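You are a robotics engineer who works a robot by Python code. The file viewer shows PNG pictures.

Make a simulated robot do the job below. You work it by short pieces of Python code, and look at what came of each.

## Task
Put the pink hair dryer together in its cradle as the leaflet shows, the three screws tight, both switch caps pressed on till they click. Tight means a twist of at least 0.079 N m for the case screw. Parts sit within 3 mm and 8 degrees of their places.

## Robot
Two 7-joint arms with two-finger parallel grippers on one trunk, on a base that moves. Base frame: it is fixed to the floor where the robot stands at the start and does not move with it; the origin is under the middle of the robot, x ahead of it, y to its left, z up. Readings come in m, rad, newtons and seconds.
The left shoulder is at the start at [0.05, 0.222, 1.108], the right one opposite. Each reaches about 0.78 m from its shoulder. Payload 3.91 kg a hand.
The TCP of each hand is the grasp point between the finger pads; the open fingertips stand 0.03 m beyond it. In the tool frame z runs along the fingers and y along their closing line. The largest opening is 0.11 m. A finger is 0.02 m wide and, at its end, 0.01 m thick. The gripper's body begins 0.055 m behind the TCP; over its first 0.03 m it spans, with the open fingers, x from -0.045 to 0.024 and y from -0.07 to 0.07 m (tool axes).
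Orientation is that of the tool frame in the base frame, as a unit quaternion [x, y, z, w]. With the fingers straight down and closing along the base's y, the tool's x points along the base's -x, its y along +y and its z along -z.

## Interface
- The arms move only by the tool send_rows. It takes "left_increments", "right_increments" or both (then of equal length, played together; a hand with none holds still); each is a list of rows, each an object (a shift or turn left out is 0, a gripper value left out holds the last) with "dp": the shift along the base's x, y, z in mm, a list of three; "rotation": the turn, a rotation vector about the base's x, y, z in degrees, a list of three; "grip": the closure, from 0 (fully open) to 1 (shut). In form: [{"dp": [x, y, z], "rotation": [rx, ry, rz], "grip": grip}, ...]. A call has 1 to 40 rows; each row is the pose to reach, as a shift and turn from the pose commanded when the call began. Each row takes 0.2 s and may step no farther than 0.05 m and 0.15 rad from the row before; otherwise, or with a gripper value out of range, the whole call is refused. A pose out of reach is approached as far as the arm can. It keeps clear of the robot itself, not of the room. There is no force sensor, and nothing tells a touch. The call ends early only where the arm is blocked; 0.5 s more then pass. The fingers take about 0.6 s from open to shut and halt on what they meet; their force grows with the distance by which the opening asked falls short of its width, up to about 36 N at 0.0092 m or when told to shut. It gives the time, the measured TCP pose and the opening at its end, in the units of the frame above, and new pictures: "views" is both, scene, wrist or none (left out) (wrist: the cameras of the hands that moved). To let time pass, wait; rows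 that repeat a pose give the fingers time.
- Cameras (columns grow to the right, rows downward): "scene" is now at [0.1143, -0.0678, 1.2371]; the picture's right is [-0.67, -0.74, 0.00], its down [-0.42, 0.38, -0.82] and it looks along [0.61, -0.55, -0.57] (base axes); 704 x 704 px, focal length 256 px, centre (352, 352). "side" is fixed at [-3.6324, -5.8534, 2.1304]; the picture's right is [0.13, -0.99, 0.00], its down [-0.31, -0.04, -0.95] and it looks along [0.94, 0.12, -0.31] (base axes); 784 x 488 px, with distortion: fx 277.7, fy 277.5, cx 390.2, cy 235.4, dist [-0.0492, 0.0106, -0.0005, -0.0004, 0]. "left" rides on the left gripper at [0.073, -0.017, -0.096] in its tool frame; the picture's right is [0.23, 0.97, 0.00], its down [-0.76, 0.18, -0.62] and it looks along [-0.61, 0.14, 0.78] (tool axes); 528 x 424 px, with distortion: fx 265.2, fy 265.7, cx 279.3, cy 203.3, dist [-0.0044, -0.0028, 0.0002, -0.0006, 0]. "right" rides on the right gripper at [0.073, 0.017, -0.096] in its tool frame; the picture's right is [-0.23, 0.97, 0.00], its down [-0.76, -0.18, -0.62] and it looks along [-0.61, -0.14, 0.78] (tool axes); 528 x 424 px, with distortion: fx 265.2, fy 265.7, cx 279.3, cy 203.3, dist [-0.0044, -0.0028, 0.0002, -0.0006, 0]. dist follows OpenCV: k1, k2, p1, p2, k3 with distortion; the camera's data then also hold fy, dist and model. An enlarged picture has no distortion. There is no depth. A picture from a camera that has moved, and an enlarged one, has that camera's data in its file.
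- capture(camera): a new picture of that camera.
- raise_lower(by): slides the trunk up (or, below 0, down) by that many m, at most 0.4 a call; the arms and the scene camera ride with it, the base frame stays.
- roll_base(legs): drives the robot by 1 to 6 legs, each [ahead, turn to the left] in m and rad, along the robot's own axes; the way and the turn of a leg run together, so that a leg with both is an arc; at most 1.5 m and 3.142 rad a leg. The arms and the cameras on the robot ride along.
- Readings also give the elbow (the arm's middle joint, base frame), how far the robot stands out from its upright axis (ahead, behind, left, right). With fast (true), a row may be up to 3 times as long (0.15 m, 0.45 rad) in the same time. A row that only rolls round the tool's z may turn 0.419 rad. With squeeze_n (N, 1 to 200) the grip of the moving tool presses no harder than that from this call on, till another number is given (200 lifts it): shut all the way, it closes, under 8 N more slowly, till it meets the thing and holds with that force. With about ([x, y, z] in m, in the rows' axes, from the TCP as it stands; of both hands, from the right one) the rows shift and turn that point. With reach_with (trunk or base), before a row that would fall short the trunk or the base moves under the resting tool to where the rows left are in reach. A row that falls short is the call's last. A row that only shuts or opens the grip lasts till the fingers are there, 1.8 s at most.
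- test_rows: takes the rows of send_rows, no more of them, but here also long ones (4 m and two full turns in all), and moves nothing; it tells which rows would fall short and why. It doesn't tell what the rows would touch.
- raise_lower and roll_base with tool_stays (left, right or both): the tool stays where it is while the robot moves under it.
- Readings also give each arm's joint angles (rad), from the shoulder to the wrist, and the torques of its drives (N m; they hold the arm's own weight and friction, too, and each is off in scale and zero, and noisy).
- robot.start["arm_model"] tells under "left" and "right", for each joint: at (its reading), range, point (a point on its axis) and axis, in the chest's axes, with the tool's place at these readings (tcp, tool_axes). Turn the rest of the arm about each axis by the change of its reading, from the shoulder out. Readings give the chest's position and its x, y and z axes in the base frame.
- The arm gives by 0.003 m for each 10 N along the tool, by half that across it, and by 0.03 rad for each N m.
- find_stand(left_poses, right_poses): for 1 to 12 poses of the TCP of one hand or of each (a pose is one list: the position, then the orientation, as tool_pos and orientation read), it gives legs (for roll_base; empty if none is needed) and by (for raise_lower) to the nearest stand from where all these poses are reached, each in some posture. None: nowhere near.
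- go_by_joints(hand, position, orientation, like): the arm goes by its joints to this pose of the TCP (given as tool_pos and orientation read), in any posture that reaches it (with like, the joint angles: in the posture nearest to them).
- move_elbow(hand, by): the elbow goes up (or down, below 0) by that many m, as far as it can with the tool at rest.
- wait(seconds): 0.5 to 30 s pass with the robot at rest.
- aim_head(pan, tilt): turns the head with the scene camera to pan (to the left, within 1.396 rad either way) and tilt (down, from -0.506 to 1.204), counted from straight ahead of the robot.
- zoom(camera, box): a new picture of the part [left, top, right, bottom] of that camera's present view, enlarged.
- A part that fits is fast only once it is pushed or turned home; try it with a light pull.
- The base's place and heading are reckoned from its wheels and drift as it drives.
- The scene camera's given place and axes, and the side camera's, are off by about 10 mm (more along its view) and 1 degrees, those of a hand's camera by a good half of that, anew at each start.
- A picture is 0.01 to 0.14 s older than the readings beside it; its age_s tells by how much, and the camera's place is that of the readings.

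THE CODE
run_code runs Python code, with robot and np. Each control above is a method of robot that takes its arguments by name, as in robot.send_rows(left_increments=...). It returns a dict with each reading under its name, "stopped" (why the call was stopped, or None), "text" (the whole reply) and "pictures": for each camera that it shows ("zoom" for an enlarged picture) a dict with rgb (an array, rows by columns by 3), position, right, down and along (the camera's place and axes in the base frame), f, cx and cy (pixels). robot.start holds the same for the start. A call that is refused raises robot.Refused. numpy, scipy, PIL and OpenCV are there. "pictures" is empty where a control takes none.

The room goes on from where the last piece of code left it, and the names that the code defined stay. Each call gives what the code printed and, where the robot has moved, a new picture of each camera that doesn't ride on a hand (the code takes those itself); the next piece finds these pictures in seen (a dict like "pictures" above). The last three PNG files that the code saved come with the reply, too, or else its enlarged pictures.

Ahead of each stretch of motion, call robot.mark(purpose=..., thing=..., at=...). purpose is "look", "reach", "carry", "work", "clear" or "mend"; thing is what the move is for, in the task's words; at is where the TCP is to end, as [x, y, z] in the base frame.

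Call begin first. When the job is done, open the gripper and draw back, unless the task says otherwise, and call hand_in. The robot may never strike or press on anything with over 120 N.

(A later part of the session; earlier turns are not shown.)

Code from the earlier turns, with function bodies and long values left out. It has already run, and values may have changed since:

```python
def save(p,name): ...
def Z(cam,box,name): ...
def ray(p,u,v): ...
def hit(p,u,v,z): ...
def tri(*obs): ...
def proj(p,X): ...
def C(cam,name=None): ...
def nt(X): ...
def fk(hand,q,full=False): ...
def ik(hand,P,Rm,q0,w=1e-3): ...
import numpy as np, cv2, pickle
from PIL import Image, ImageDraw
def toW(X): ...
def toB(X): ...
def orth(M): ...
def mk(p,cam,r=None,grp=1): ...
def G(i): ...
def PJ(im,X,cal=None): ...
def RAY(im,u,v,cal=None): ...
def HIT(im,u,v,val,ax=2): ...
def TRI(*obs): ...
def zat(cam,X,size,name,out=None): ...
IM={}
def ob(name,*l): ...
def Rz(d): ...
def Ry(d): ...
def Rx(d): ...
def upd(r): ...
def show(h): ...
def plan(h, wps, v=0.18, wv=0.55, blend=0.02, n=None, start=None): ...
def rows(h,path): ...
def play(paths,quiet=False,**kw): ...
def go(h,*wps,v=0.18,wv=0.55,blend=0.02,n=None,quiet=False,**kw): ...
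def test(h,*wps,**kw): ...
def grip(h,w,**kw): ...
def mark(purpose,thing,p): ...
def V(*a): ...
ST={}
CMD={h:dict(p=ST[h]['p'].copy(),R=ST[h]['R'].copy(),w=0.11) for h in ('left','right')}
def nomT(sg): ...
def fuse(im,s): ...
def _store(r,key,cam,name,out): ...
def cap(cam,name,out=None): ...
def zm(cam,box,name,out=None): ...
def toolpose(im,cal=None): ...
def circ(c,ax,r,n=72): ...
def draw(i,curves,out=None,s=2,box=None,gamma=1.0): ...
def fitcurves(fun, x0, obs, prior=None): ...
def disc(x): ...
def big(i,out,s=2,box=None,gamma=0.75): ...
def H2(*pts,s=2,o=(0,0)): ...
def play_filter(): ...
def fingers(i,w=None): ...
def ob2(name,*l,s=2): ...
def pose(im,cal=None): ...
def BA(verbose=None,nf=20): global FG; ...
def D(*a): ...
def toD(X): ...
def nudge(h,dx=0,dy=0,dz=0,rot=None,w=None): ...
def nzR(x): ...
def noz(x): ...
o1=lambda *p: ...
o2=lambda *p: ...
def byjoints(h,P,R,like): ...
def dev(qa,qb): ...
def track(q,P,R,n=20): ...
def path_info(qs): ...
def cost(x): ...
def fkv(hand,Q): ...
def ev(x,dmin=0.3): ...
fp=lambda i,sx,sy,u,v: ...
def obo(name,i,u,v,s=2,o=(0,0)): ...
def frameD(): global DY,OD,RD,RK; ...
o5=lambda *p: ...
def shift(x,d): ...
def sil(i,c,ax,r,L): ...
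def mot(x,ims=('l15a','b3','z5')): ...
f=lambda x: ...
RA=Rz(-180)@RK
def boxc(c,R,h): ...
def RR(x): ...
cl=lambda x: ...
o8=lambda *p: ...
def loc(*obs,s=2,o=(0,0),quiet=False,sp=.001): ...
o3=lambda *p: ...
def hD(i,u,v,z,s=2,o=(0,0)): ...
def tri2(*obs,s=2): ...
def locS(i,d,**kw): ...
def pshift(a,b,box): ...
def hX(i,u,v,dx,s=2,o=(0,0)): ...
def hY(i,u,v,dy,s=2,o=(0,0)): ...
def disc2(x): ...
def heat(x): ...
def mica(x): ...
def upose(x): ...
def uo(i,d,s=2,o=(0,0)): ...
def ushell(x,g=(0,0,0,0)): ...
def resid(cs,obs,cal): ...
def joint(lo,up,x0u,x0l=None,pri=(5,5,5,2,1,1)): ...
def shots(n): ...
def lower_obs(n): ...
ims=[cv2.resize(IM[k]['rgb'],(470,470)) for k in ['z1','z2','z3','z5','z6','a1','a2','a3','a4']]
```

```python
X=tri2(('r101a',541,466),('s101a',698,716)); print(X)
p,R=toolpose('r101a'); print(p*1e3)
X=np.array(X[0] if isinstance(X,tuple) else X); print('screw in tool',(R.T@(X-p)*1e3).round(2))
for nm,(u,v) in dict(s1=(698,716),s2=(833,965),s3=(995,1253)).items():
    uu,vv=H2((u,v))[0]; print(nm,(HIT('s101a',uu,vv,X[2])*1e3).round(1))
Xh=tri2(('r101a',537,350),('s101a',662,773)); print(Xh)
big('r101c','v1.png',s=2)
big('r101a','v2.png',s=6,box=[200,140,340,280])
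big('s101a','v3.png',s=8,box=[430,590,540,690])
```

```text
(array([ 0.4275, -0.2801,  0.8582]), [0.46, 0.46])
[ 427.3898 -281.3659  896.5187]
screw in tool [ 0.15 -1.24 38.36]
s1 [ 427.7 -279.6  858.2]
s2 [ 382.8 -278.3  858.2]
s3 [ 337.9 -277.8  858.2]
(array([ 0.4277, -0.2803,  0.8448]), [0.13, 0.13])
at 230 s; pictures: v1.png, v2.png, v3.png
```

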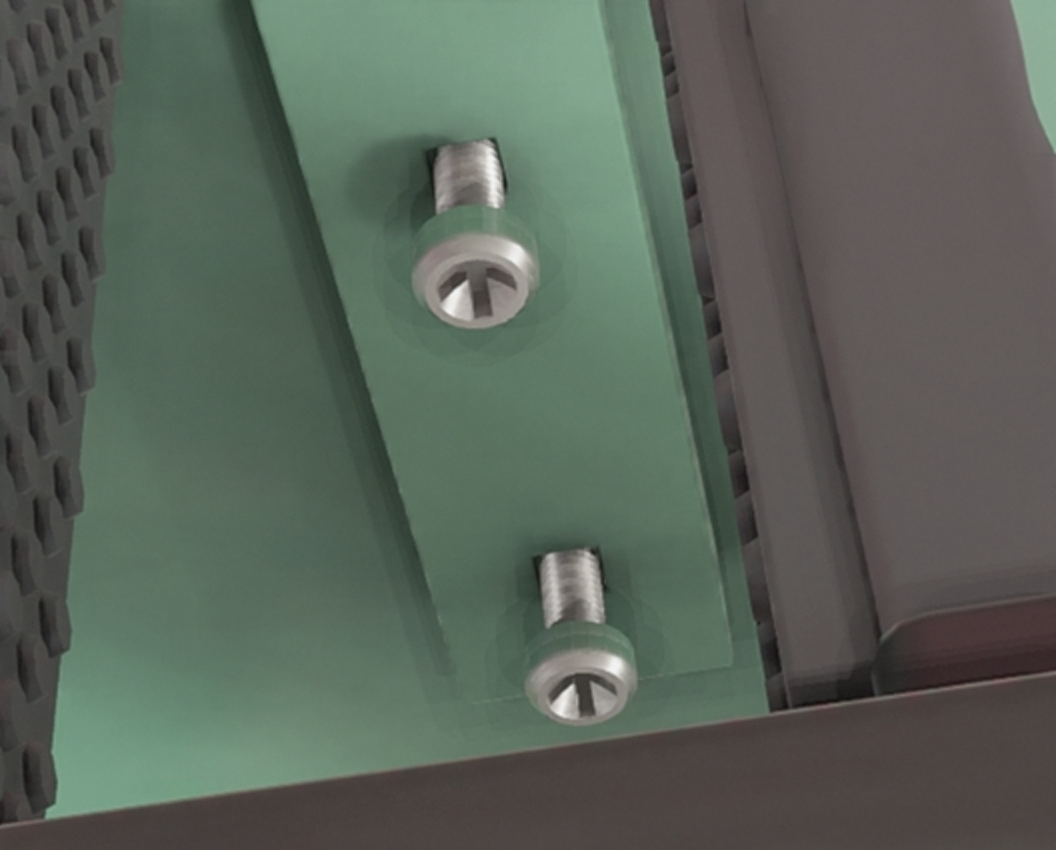

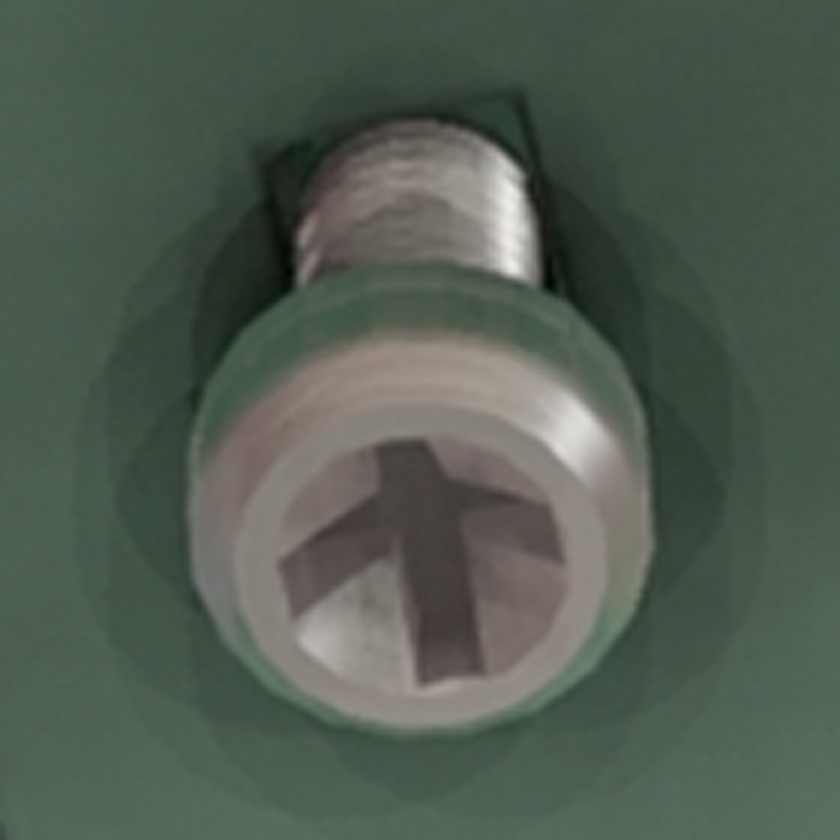

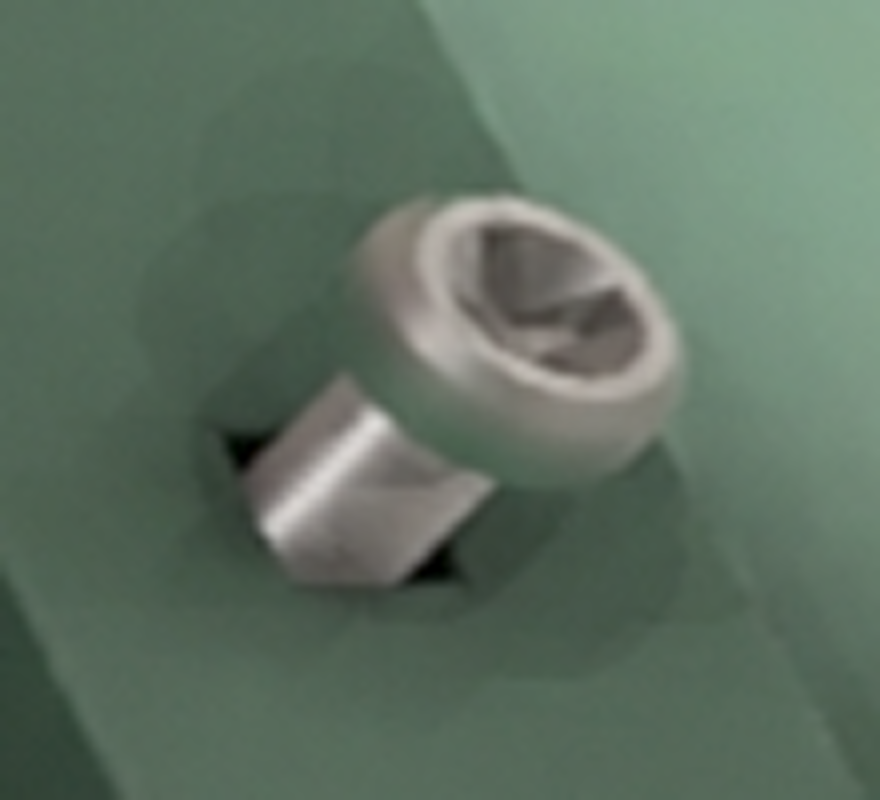

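```python
r=go('right',(V(428.3,-278.8,883.0),RA,0.022),v=0.05)
r=grip('right',0.0,squeeze_n=15)
zat('right',V(428.2,-279.8,855),0.06,'r102a'); draw('r102a',fingers('r102a'),'v1.png',s=2,gamma=.75)
zat('scene',V(428.2,-279.8,860),0.1,'s102a'); draw('s102a',fingers('r102a'),'v2.png',s=4,box=[230,230,480,480],gamma=.75)
```

```text
right t 231.1 p [ 429.9 -280.1  882.8] err [ 1.6 -1.3 -0.2] rerr [ 0.09  0.13 -0.05] w 21.4 q [ 1.72  1.03 -1.89  1.84 -1.54  1.37  0.82] chest [   0.4    1.2 1111.7]
right t 232.3 p [ 428.2 -280.   882.5] err [-0.1 -1.2 -0.5] rerr [ 0.09  0.13 -0.05] w 8.4 q [ 1.72  1.03 -1.89  1.84 -1.55  1.37  0.82] chest [   0.3    1.2 1111.7]
at 232 s; pictures: scene, side, v1.png, v2.png
```

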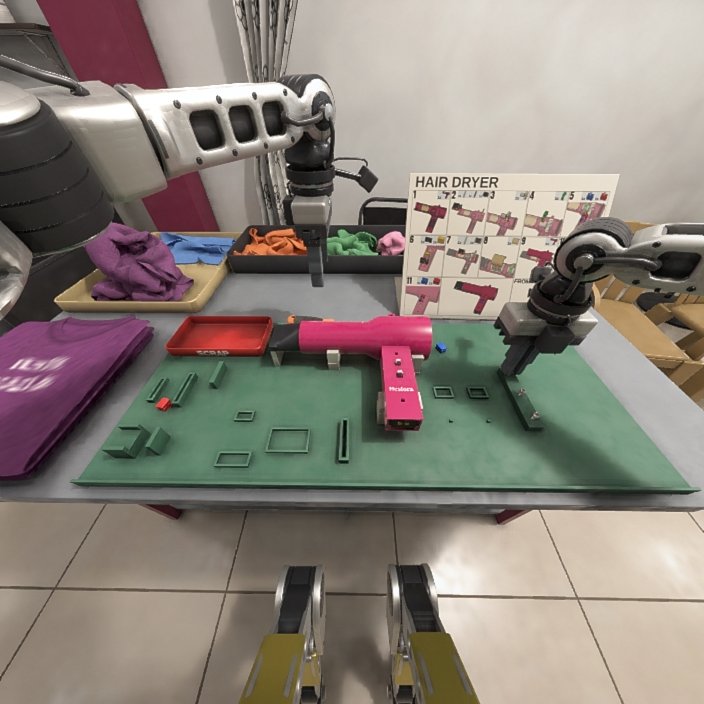

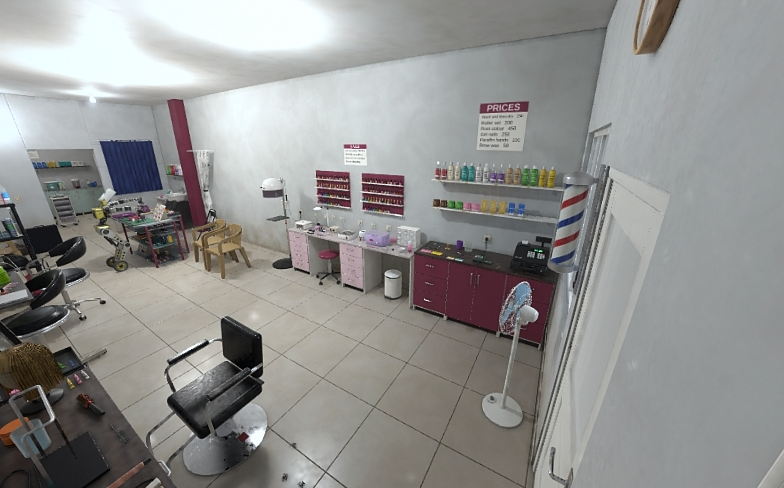

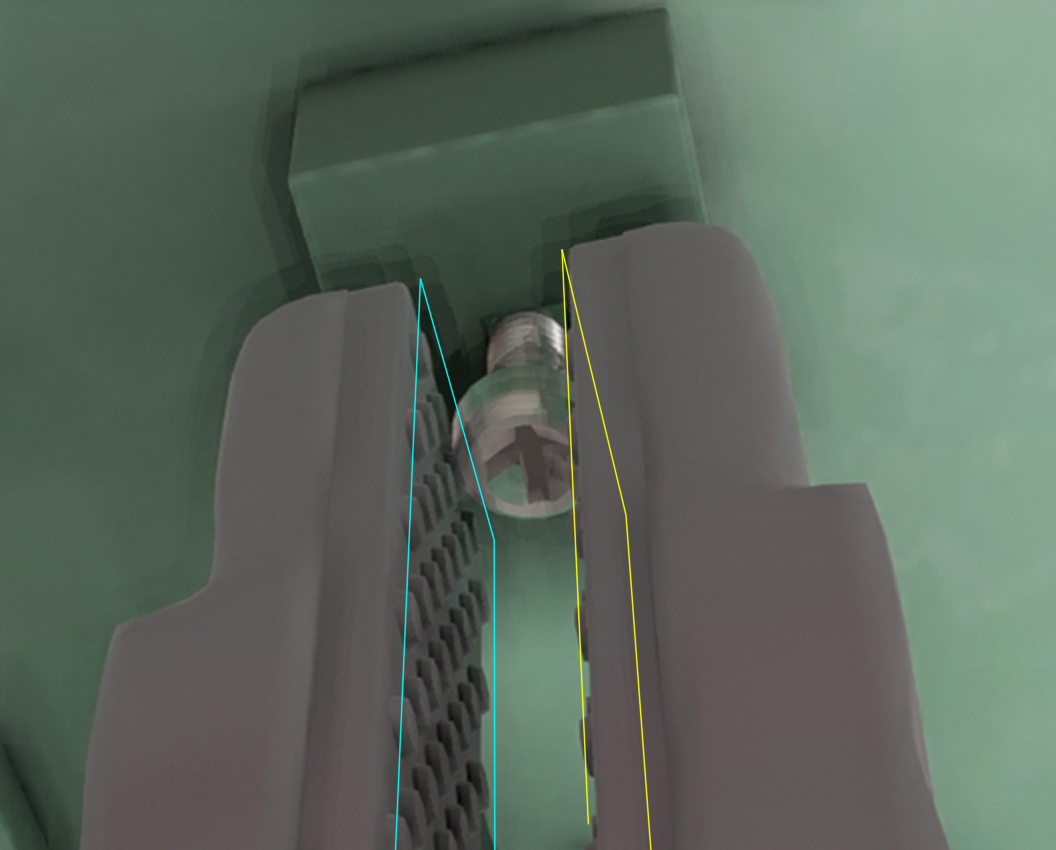

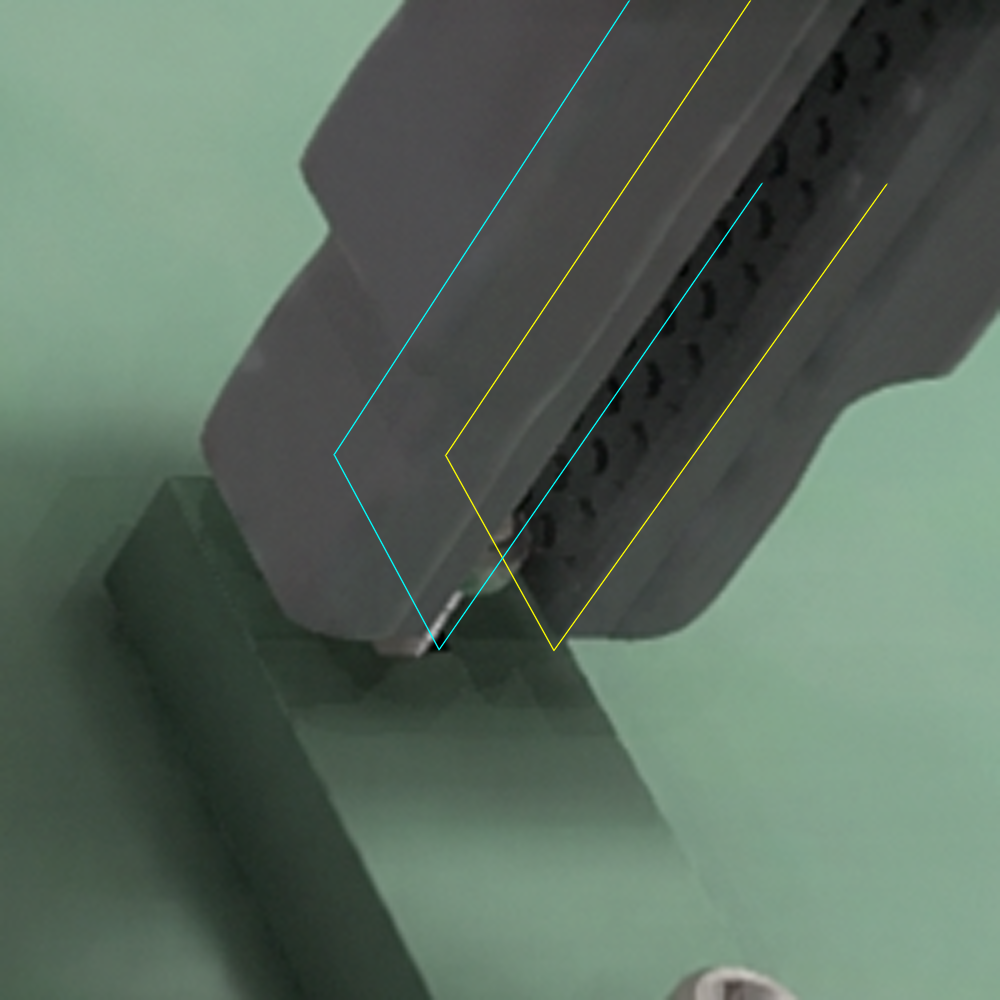

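```python
def hW(i,u,v,z,s=2,o=(0,0)):
    uu,vv=H2((u,v),s=s,o=o)[0]; return HIT(i,uu,vv,z/1e3)*1e3
H1=hW('s101b',635.5,469,897.4); H4=hW('s101b',707,993,897.4); HE=hW('s101b',578,37,897.4)
print(H1.round(1),H4.round(1),HE.round(1), np.linalg.norm(H1-H4), np.linalg.norm(HE-H1))
print([ (D(*p)*1e3).round(1) for p in [(-56.2,0,16),(-147.9,0,16),(47.7,0,16)]])
mark('carry','first screw',V(431,-68.6,936))
r=go('right',V(428.3,-279.3,903),v=0.05)
r=go('right',V(428.3,-279.3,930),V(430,-200,966),V(431.2,-68.6,966),V(431.2,-68.6,951.5),v=0.16,blend=0.015)
def shot(n,X,h='right',sz=0.06,box=None):
    zat(h,X,sz,h[0]+n); big(h[0]+n,'v1.png',s=2)
    zat('scene',X,0.1,'s'+n); big('s'+n,'v2.png',s=4,box=box or [200,200,504,504])
shot('103',V(431,-68.6,903))
```

```text
[431.9 -69.4 897.4] [339.7 -66.6 897.4] [536.4 -72.9 897.4] 92.26082542496698 104.53830145853824
[array([431.9, -68.8, 897.4]), array([340.3, -66.9, 897.4]), array([535.8, -71. , 897.4])]
right t 233.6 p [ 427.8 -279.8  903.2] err [-0.5 -0.5  0.2] rerr [ 0.11  0.02 -0.05] w 8.4 q [ 1.76  1.04 -1.86  1.86 -1.52  1.42  0.82] chest [   0.2    1.3 1111.7]
right t 236.3 p [430.6 -67.2 951.6] err [-0.6  1.4  0.1] rerr [ 0.09  0.13 -0.05] w 8.4 q [ 1.81  0.45 -1.77  1.72 -1.36  1.45  1.26] chest [  -0.4    1.6 1110.2]
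at 236 s; pictures: scene, side, v1.png, v2.png
```

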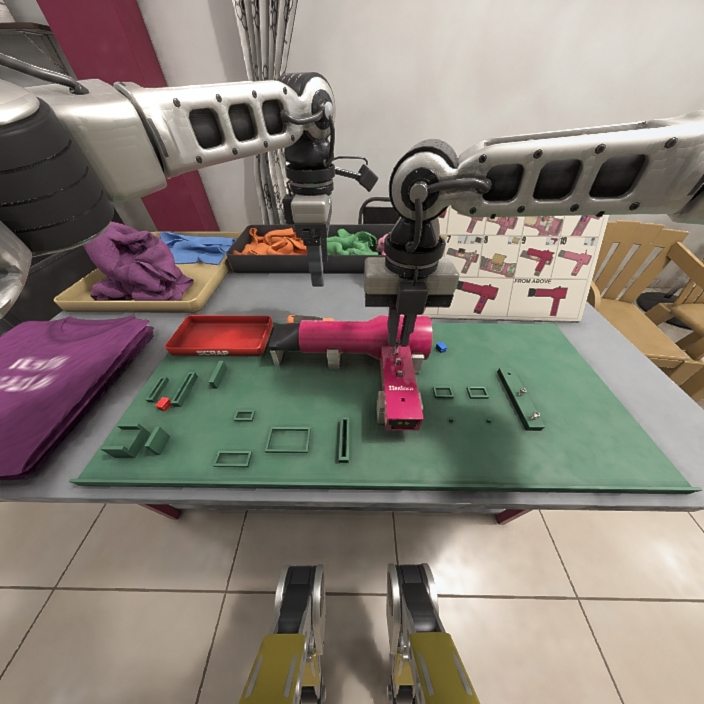

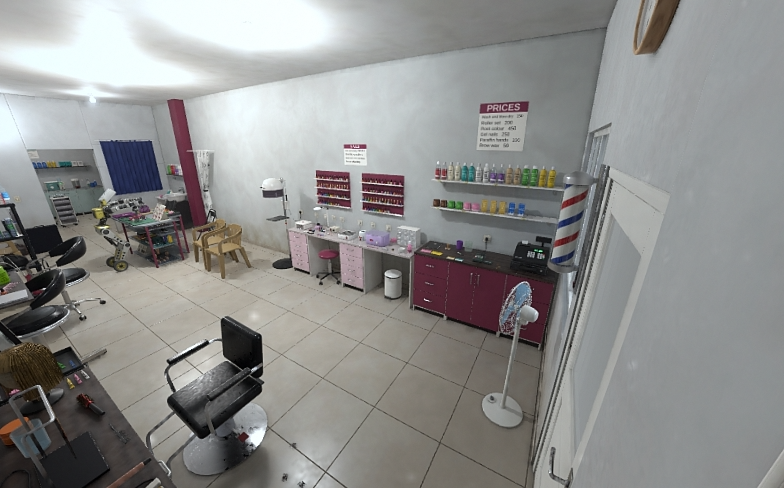

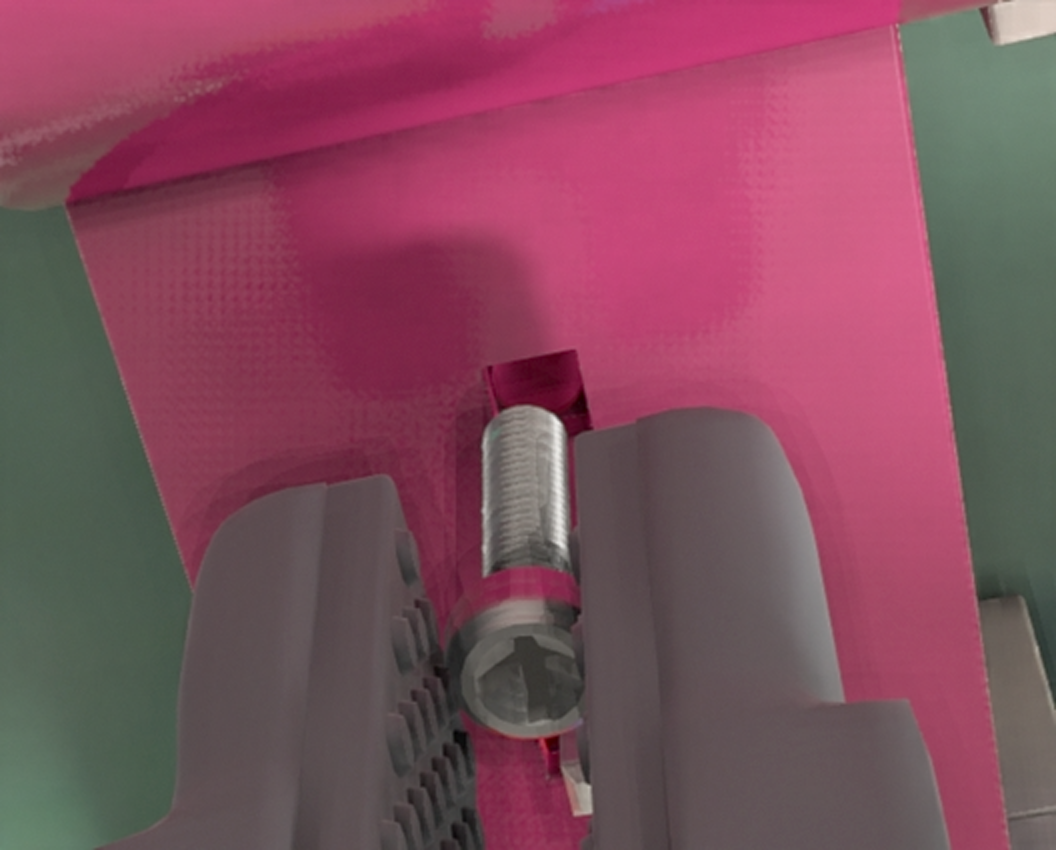

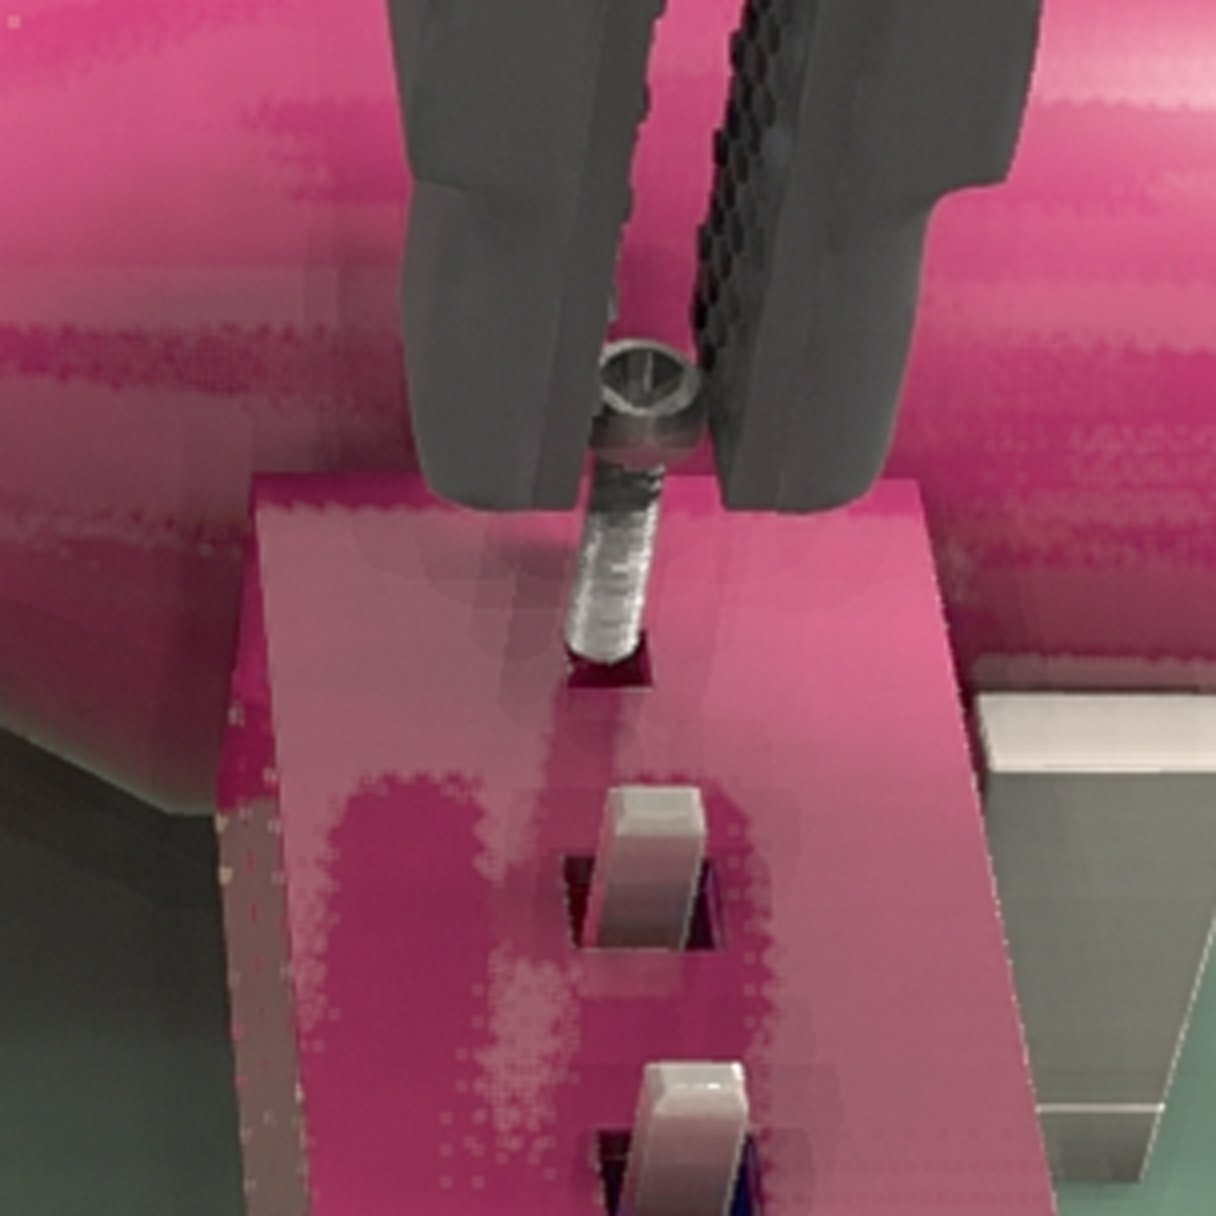

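```python
def rel(obs,Href):
    # obs: (img,(hole u,v),(tip u,v),s,o); returns tip - hole in mm (W)
    A=[];b=[]
    for i,hp,tp,s,o in obs:
        im=IM[i]
        def ray(p):
            uu,vv=H2(p,s=s,o=o)[0]; r=RAY(i,uu,vv); return r
        r0=ray(hp); r1=ray(tp)
        o0,d0=r0; o1,d1=r1
        d0=d0/np.linalg.norm(d0); d1=d1/np.linalg.norm(d1)
        L=np.dot(Href-o0,d0); oc=Href-L*d0
        P=np.eye(3)-np.outer(d1,d1); w=im['f']/L
        A.append(P*w); b.append(P@oc*w)
    X=np.linalg.lstsq(np.vstack(A),np.concatenate(b),rcond=None)[0]
    return (X-Href)*1e3
print(RAY('r103',100,100))
print('tip',rel([('r103',(538,400),(525,442),2,(0,0)),('s103',(607,660),(604,636),4,(200,200))],H1/1e3).round(2))
print('head',rel([('r103',(538,400),(527,682),2,(0,0)),('s103',(607,660),(650,378),4,(200,200))],H1/1e3).round(2))
big('r103','v1.png',s=8,box=[210,150,330,270]); big('s103','v2.png',s=12,box=[320,330,390,400])
```

```text
(array([ 0.5097, -0.0861,  1.0519]), array([-0.3702,  0.1937, -0.9085]))
tip [-0.79  0.98  3.31]
head [-1.09  1.19 28.44]
at 236 s; pictures: v1.png, v2.png
```

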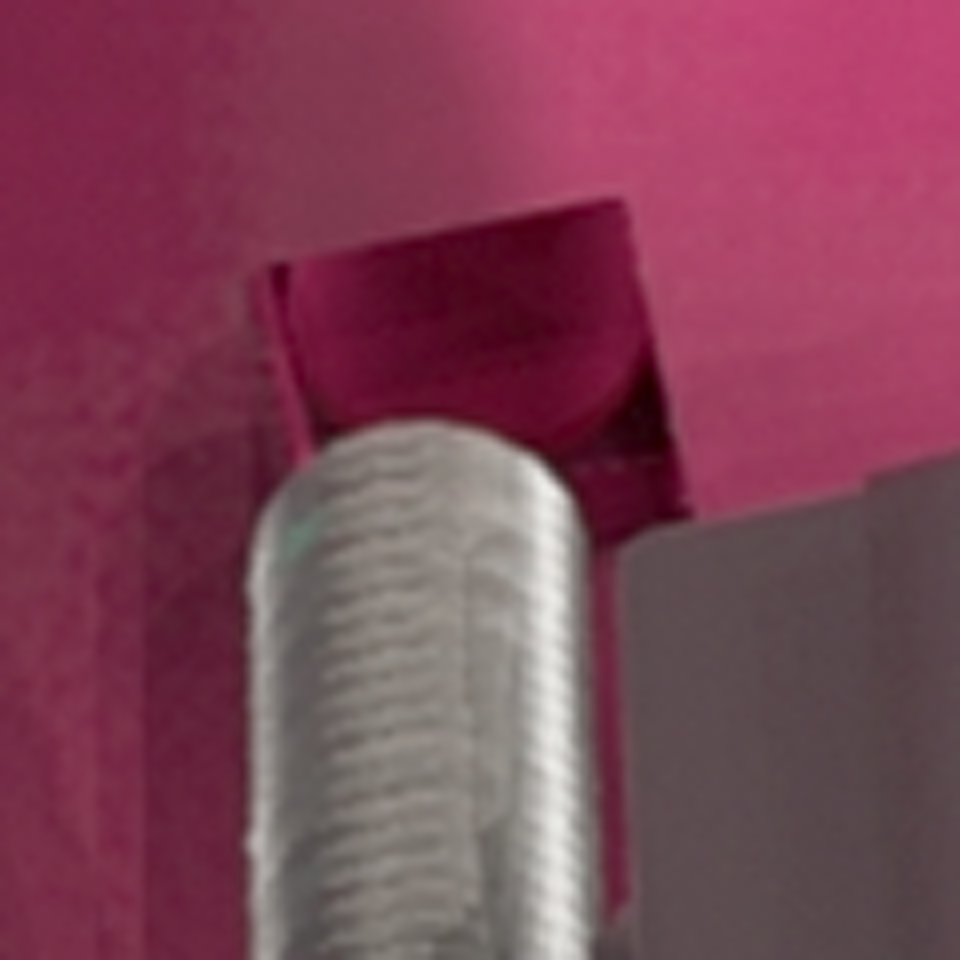

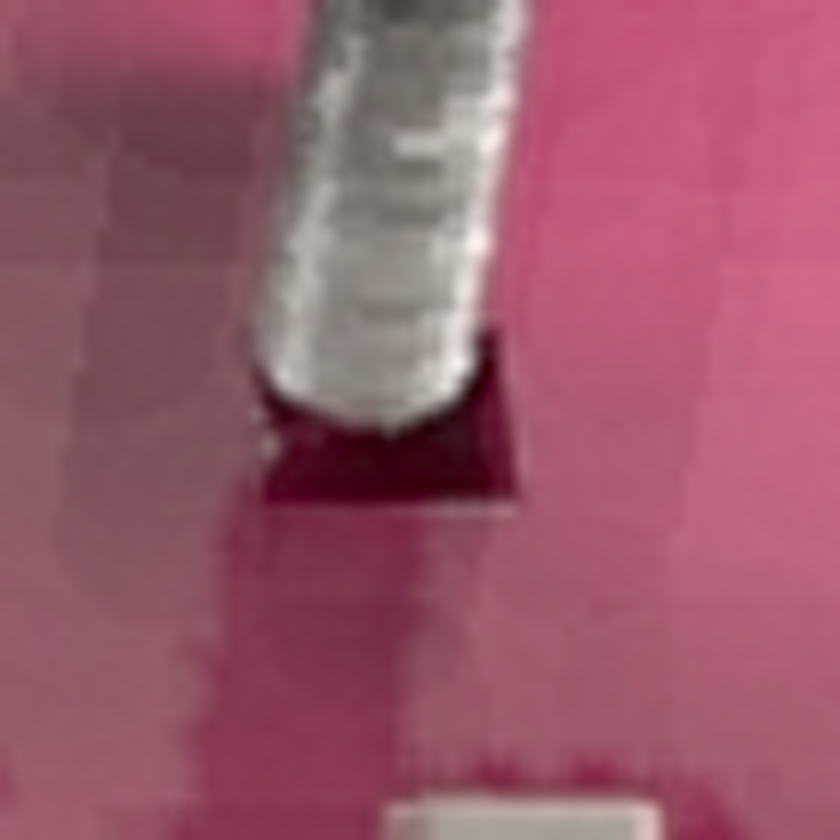

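```python
r=go('right',CMD['right']['p']+V(0.8,-1.0,-2.5),v=0.02)
def shot2(n,X,h='right'):
    zat(h,X,0.05,h[0]+n); zat('scene',X,0.1,'s'+n)
    u,v=PJ(h[0]+n,np.atleast_2d(X))[0]; a=[int(u)-70,int(v)-60]; 
    u,v=PJ('s'+n,np.atleast_2d(X))[0]; b=[int(u)-50,int(v)-70]
    global oa,ob; oa,ob=a,b
    big(h[0]+n,'v1.png',s=5,box=[a[0],a[1],a[0]+140,a[1]+200]); big('s'+n,'v2.png',s=8,box=[b[0],b[1],b[0]+100,b[1]+110]); print(a,b)
shot2('104',H1/1e3)
```

```text
right t 237.1 p [432.  -68.8 949.1] err [-0.   0.8  0.1] rerr [ 0.09  0.13 -0.05] w 8.4 q [ 1.81  0.45 -1.77  1.72 -1.37  1.45  1.26] chest [  -0.4    1.5 1110.2]
[196, 152] [301, 282]
at 237 s; pictures: scene, side, v1.png, v2.png
```

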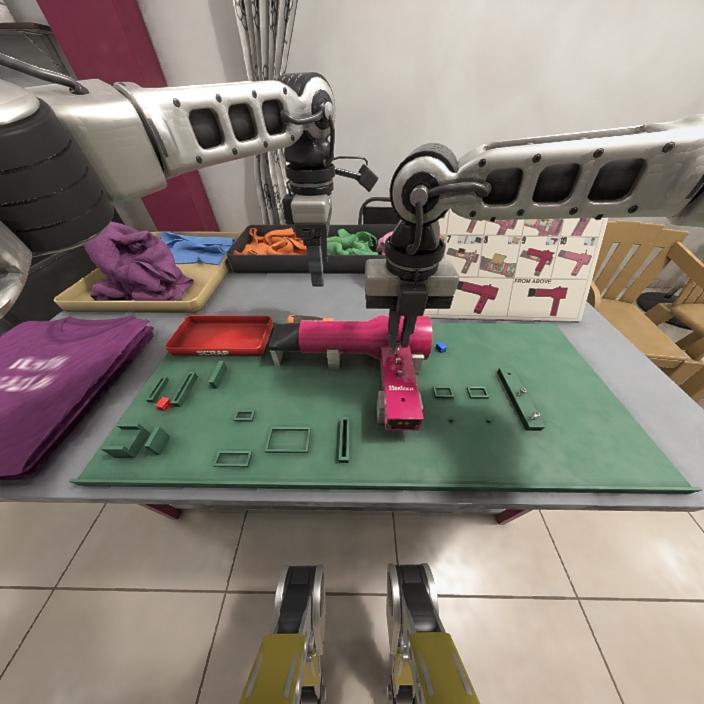

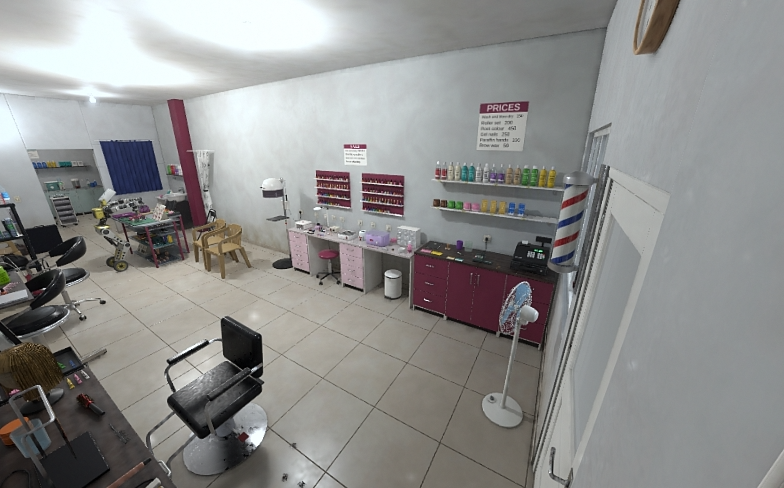

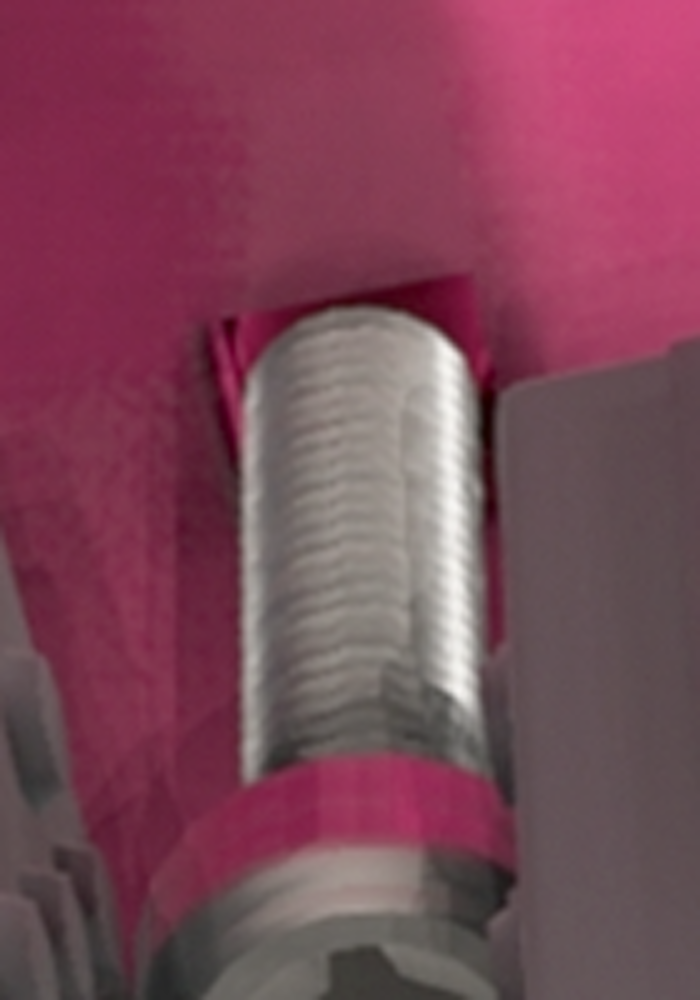

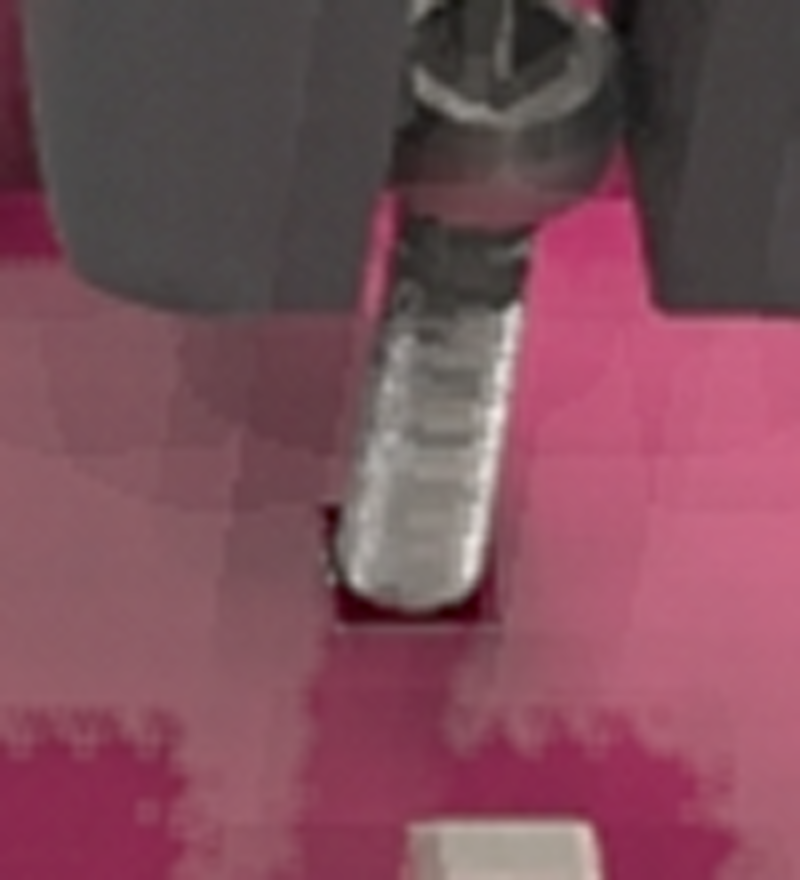

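```python
r=go('right',CMD['right']['p']+V(0,0,-7),v=0.015)
shot2('105',H1/1e3)
```

```text
right t 238.1 p [432.1 -68.2 942.9] err [0.1 1.4 0.9] rerr [ 0.11  0.02 -0.05] w 8.4 q [ 1.8   0.45 -1.78  1.72 -1.38  1.44  1.26] chest [  -0.4    1.5 1110.2]
[194, 153] [301, 282]
at 238 s; pictures: scene, side, v1.png, v2.png
```

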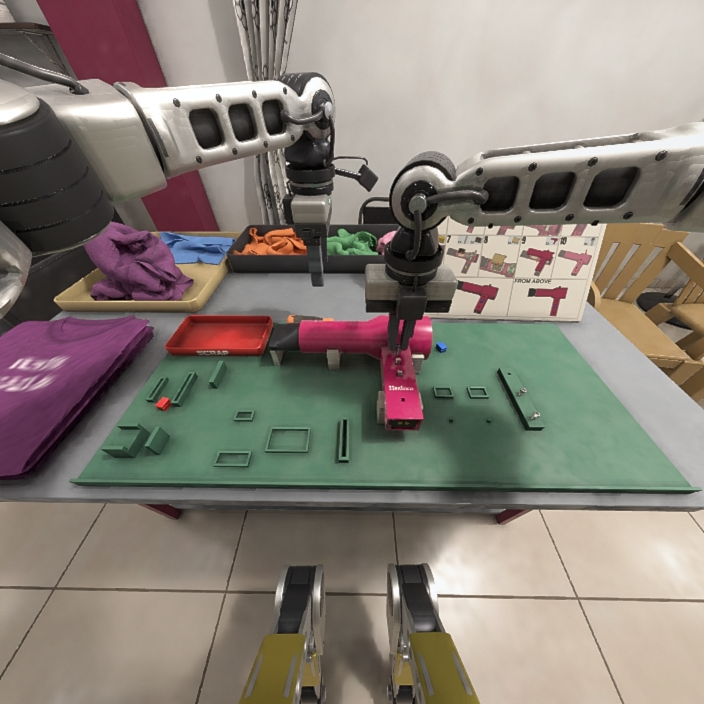

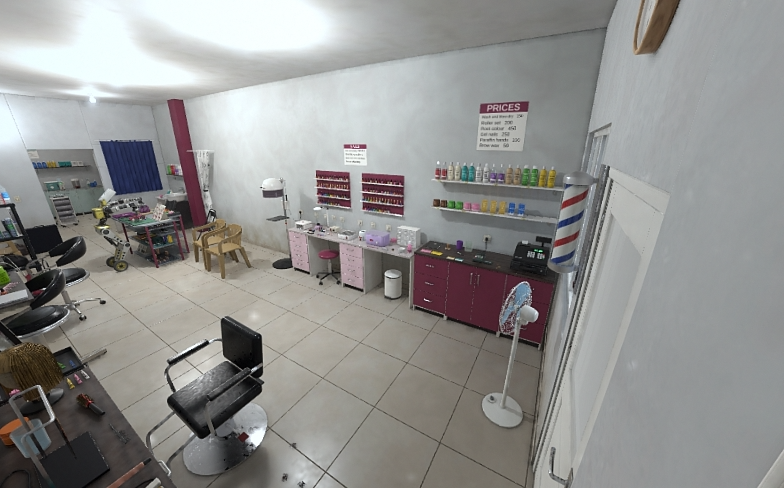

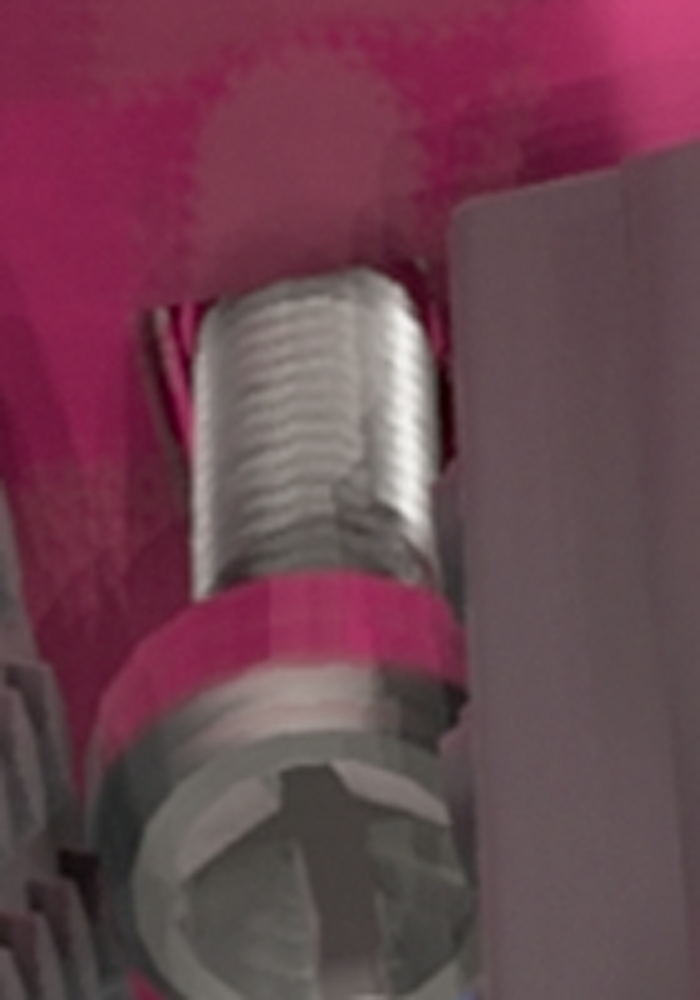

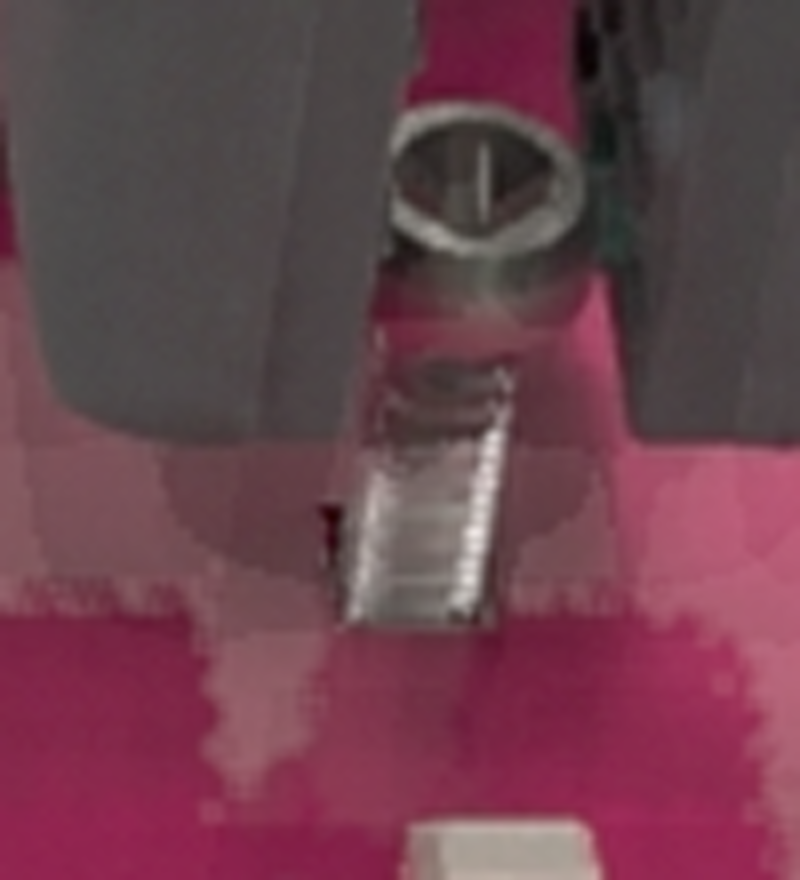

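```python
r=go('right',V(432.0,-69.4,930.5),v=0.02)
shot2('106',H1/1e3)
```

```text
right t 239.2 p [430.7 -69.1 932.9] err [-1.3  0.3  2.4] rerr [ 0.11  0.02 -0.05] w 8.4 q [ 1.78  0.45 -1.79  1.72 -1.4   1.42  1.26] chest [  -0.6    1.5 1110.3]
[195, 153] [301, 282]
at 239 s; pictures: scene, side, v1.png, v2.png
```

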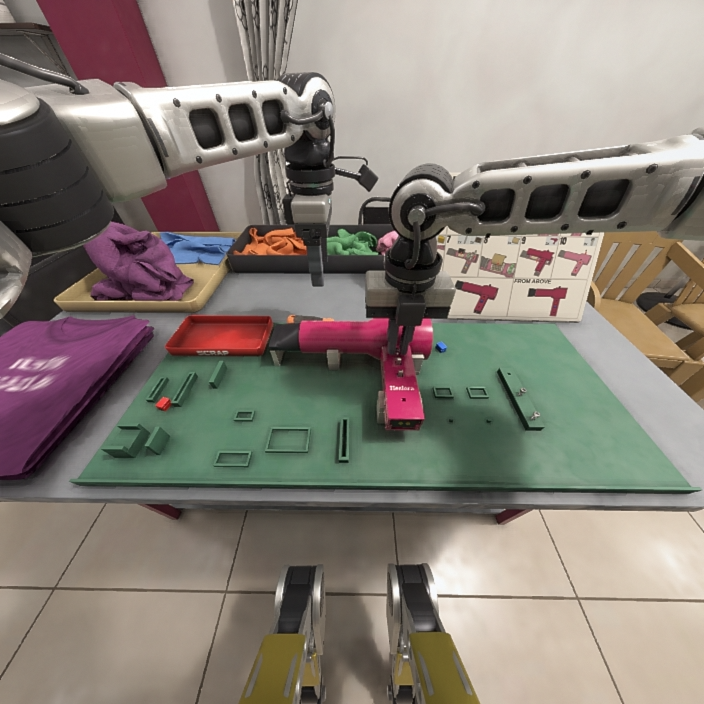

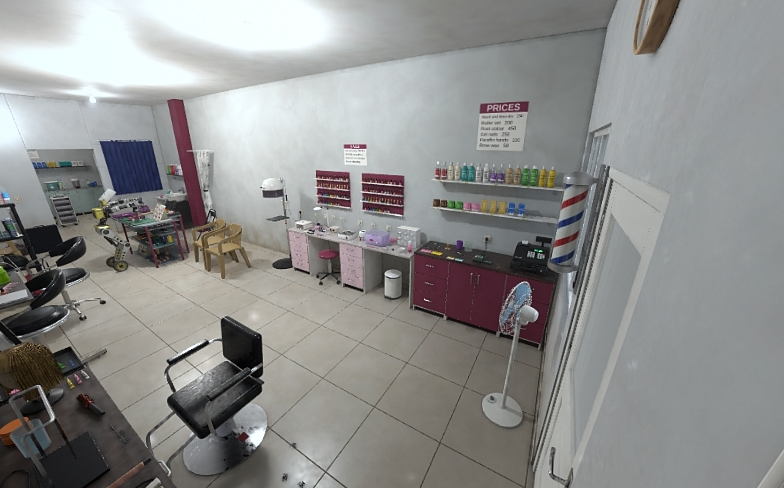

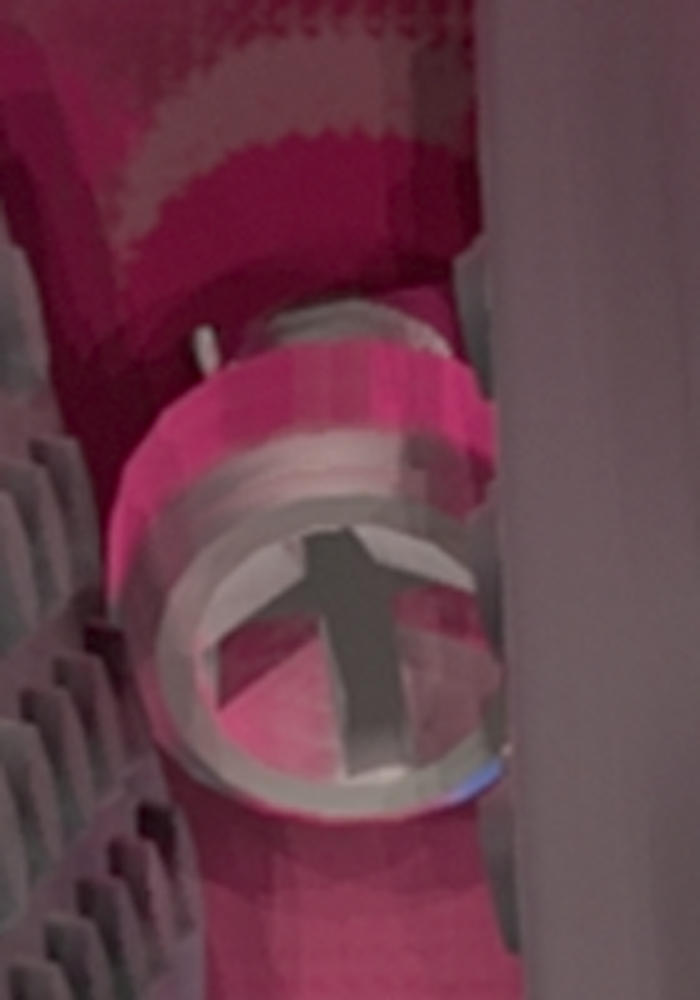

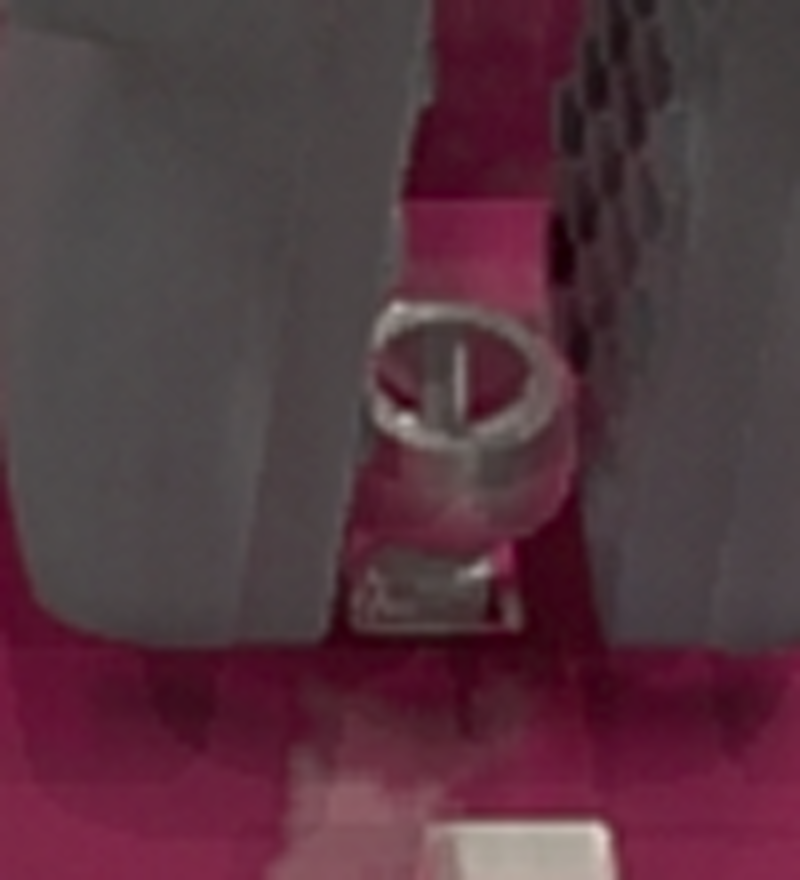

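```python
print([ (j['range']) for j in robot.start['arm_model']['right']['joints']] if 'joints' in robot.start['arm_model']['right'] else robot.start['arm_model']['right'])
print('head',rel([('r106',(356,405),(345,655),5,(195,153)),('s106',(430,572),(462,378),8,(301,282))],H1/1e3).round(2))
print(ST['right']['q'])
```

```text
{'at': [2.50472, 0.0103, 1.00234, 1.87413, 0.53128, 1.62857, 0.93131], 'range': [[-1.15192, 2.96706], [-0.40143, 2.56563], [-2.56563, 2.56563], [0.03491, 2.51327], [-2.86234, 2.86234], [-2.00713, 2.00713], [-3.00197, 3.00197]], 'point': [[0.05, -0.1578, 0.0], [0.05, -0.2222, 0.0], [0.1031, -0.2232, 0.0718], [0.2182, -0.2422, 0.2455], [0.1721, -0.3212, 0.2681], [0.0554, -0.4781, 0.2796], [0.0554, -0.4782, 0.2246]], 'axis': [[0.0, -1.0, 0.0], [0.804, 0.0, -0.5947], [0.5946, -0.0103, 0.8039], [0.6743, -0.5382, -0.5056], [-0.5956, -0.8012, 0.0587], [0.8026, -0.5966, 0.0002], [-0.0003, -0.0008, -1.0]], 'slides': [False, False, False, False, False, False, False], 'tcp': [0.0554, -0.4783, 0.0896], 'tool_axes': [[-1.0, -0.0003, 0.0003], [-0.0003, 1.0, -0.0008], [-0.0003, -0.0008, -1.0]]}
head [0.34 0.21 9.39]
[ 1.778  0.45  -1.787  1.724 -1.403  1.419  1.264]
at 239 s; pictures: none, as the robot has not moved
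```

```python
def rollpath(h,deg,step=20,dz=0,start=None,w=None):
    c=start or CMD[h]; n=int(np.ceil(abs(deg)/step))+1
    a=np.r_[0.5,np.ones(n-2),0.5] if n>2 else np.ones(n); a=np.cumsum(a)/a.sum()
    return [dict(p=c['p']+V(0,0,dz*t),R=Rz(deg*t)@c['R'],w=c['w'] if w is None else w) for t in a]
mark('work','first screw',CMD['right']['p'])
r=play({'right':rollpath('right',-90,step=15)})
shot2('107',H1/1e3)
```

```text
right t 241.0 p [430.3 -69.2 932.6] err [-1.7  0.2  2.1] rerr [-0.06 -0.09 -0.14] w 8.4 q [ 1.88  0.43 -1.9   1.73 -1.32  1.34  2.82] chest [  -0.3    1.  1106.7]
[193, 153] [303, 282]
at 241 s; pictures: scene, side, v1.png, v2.png
```

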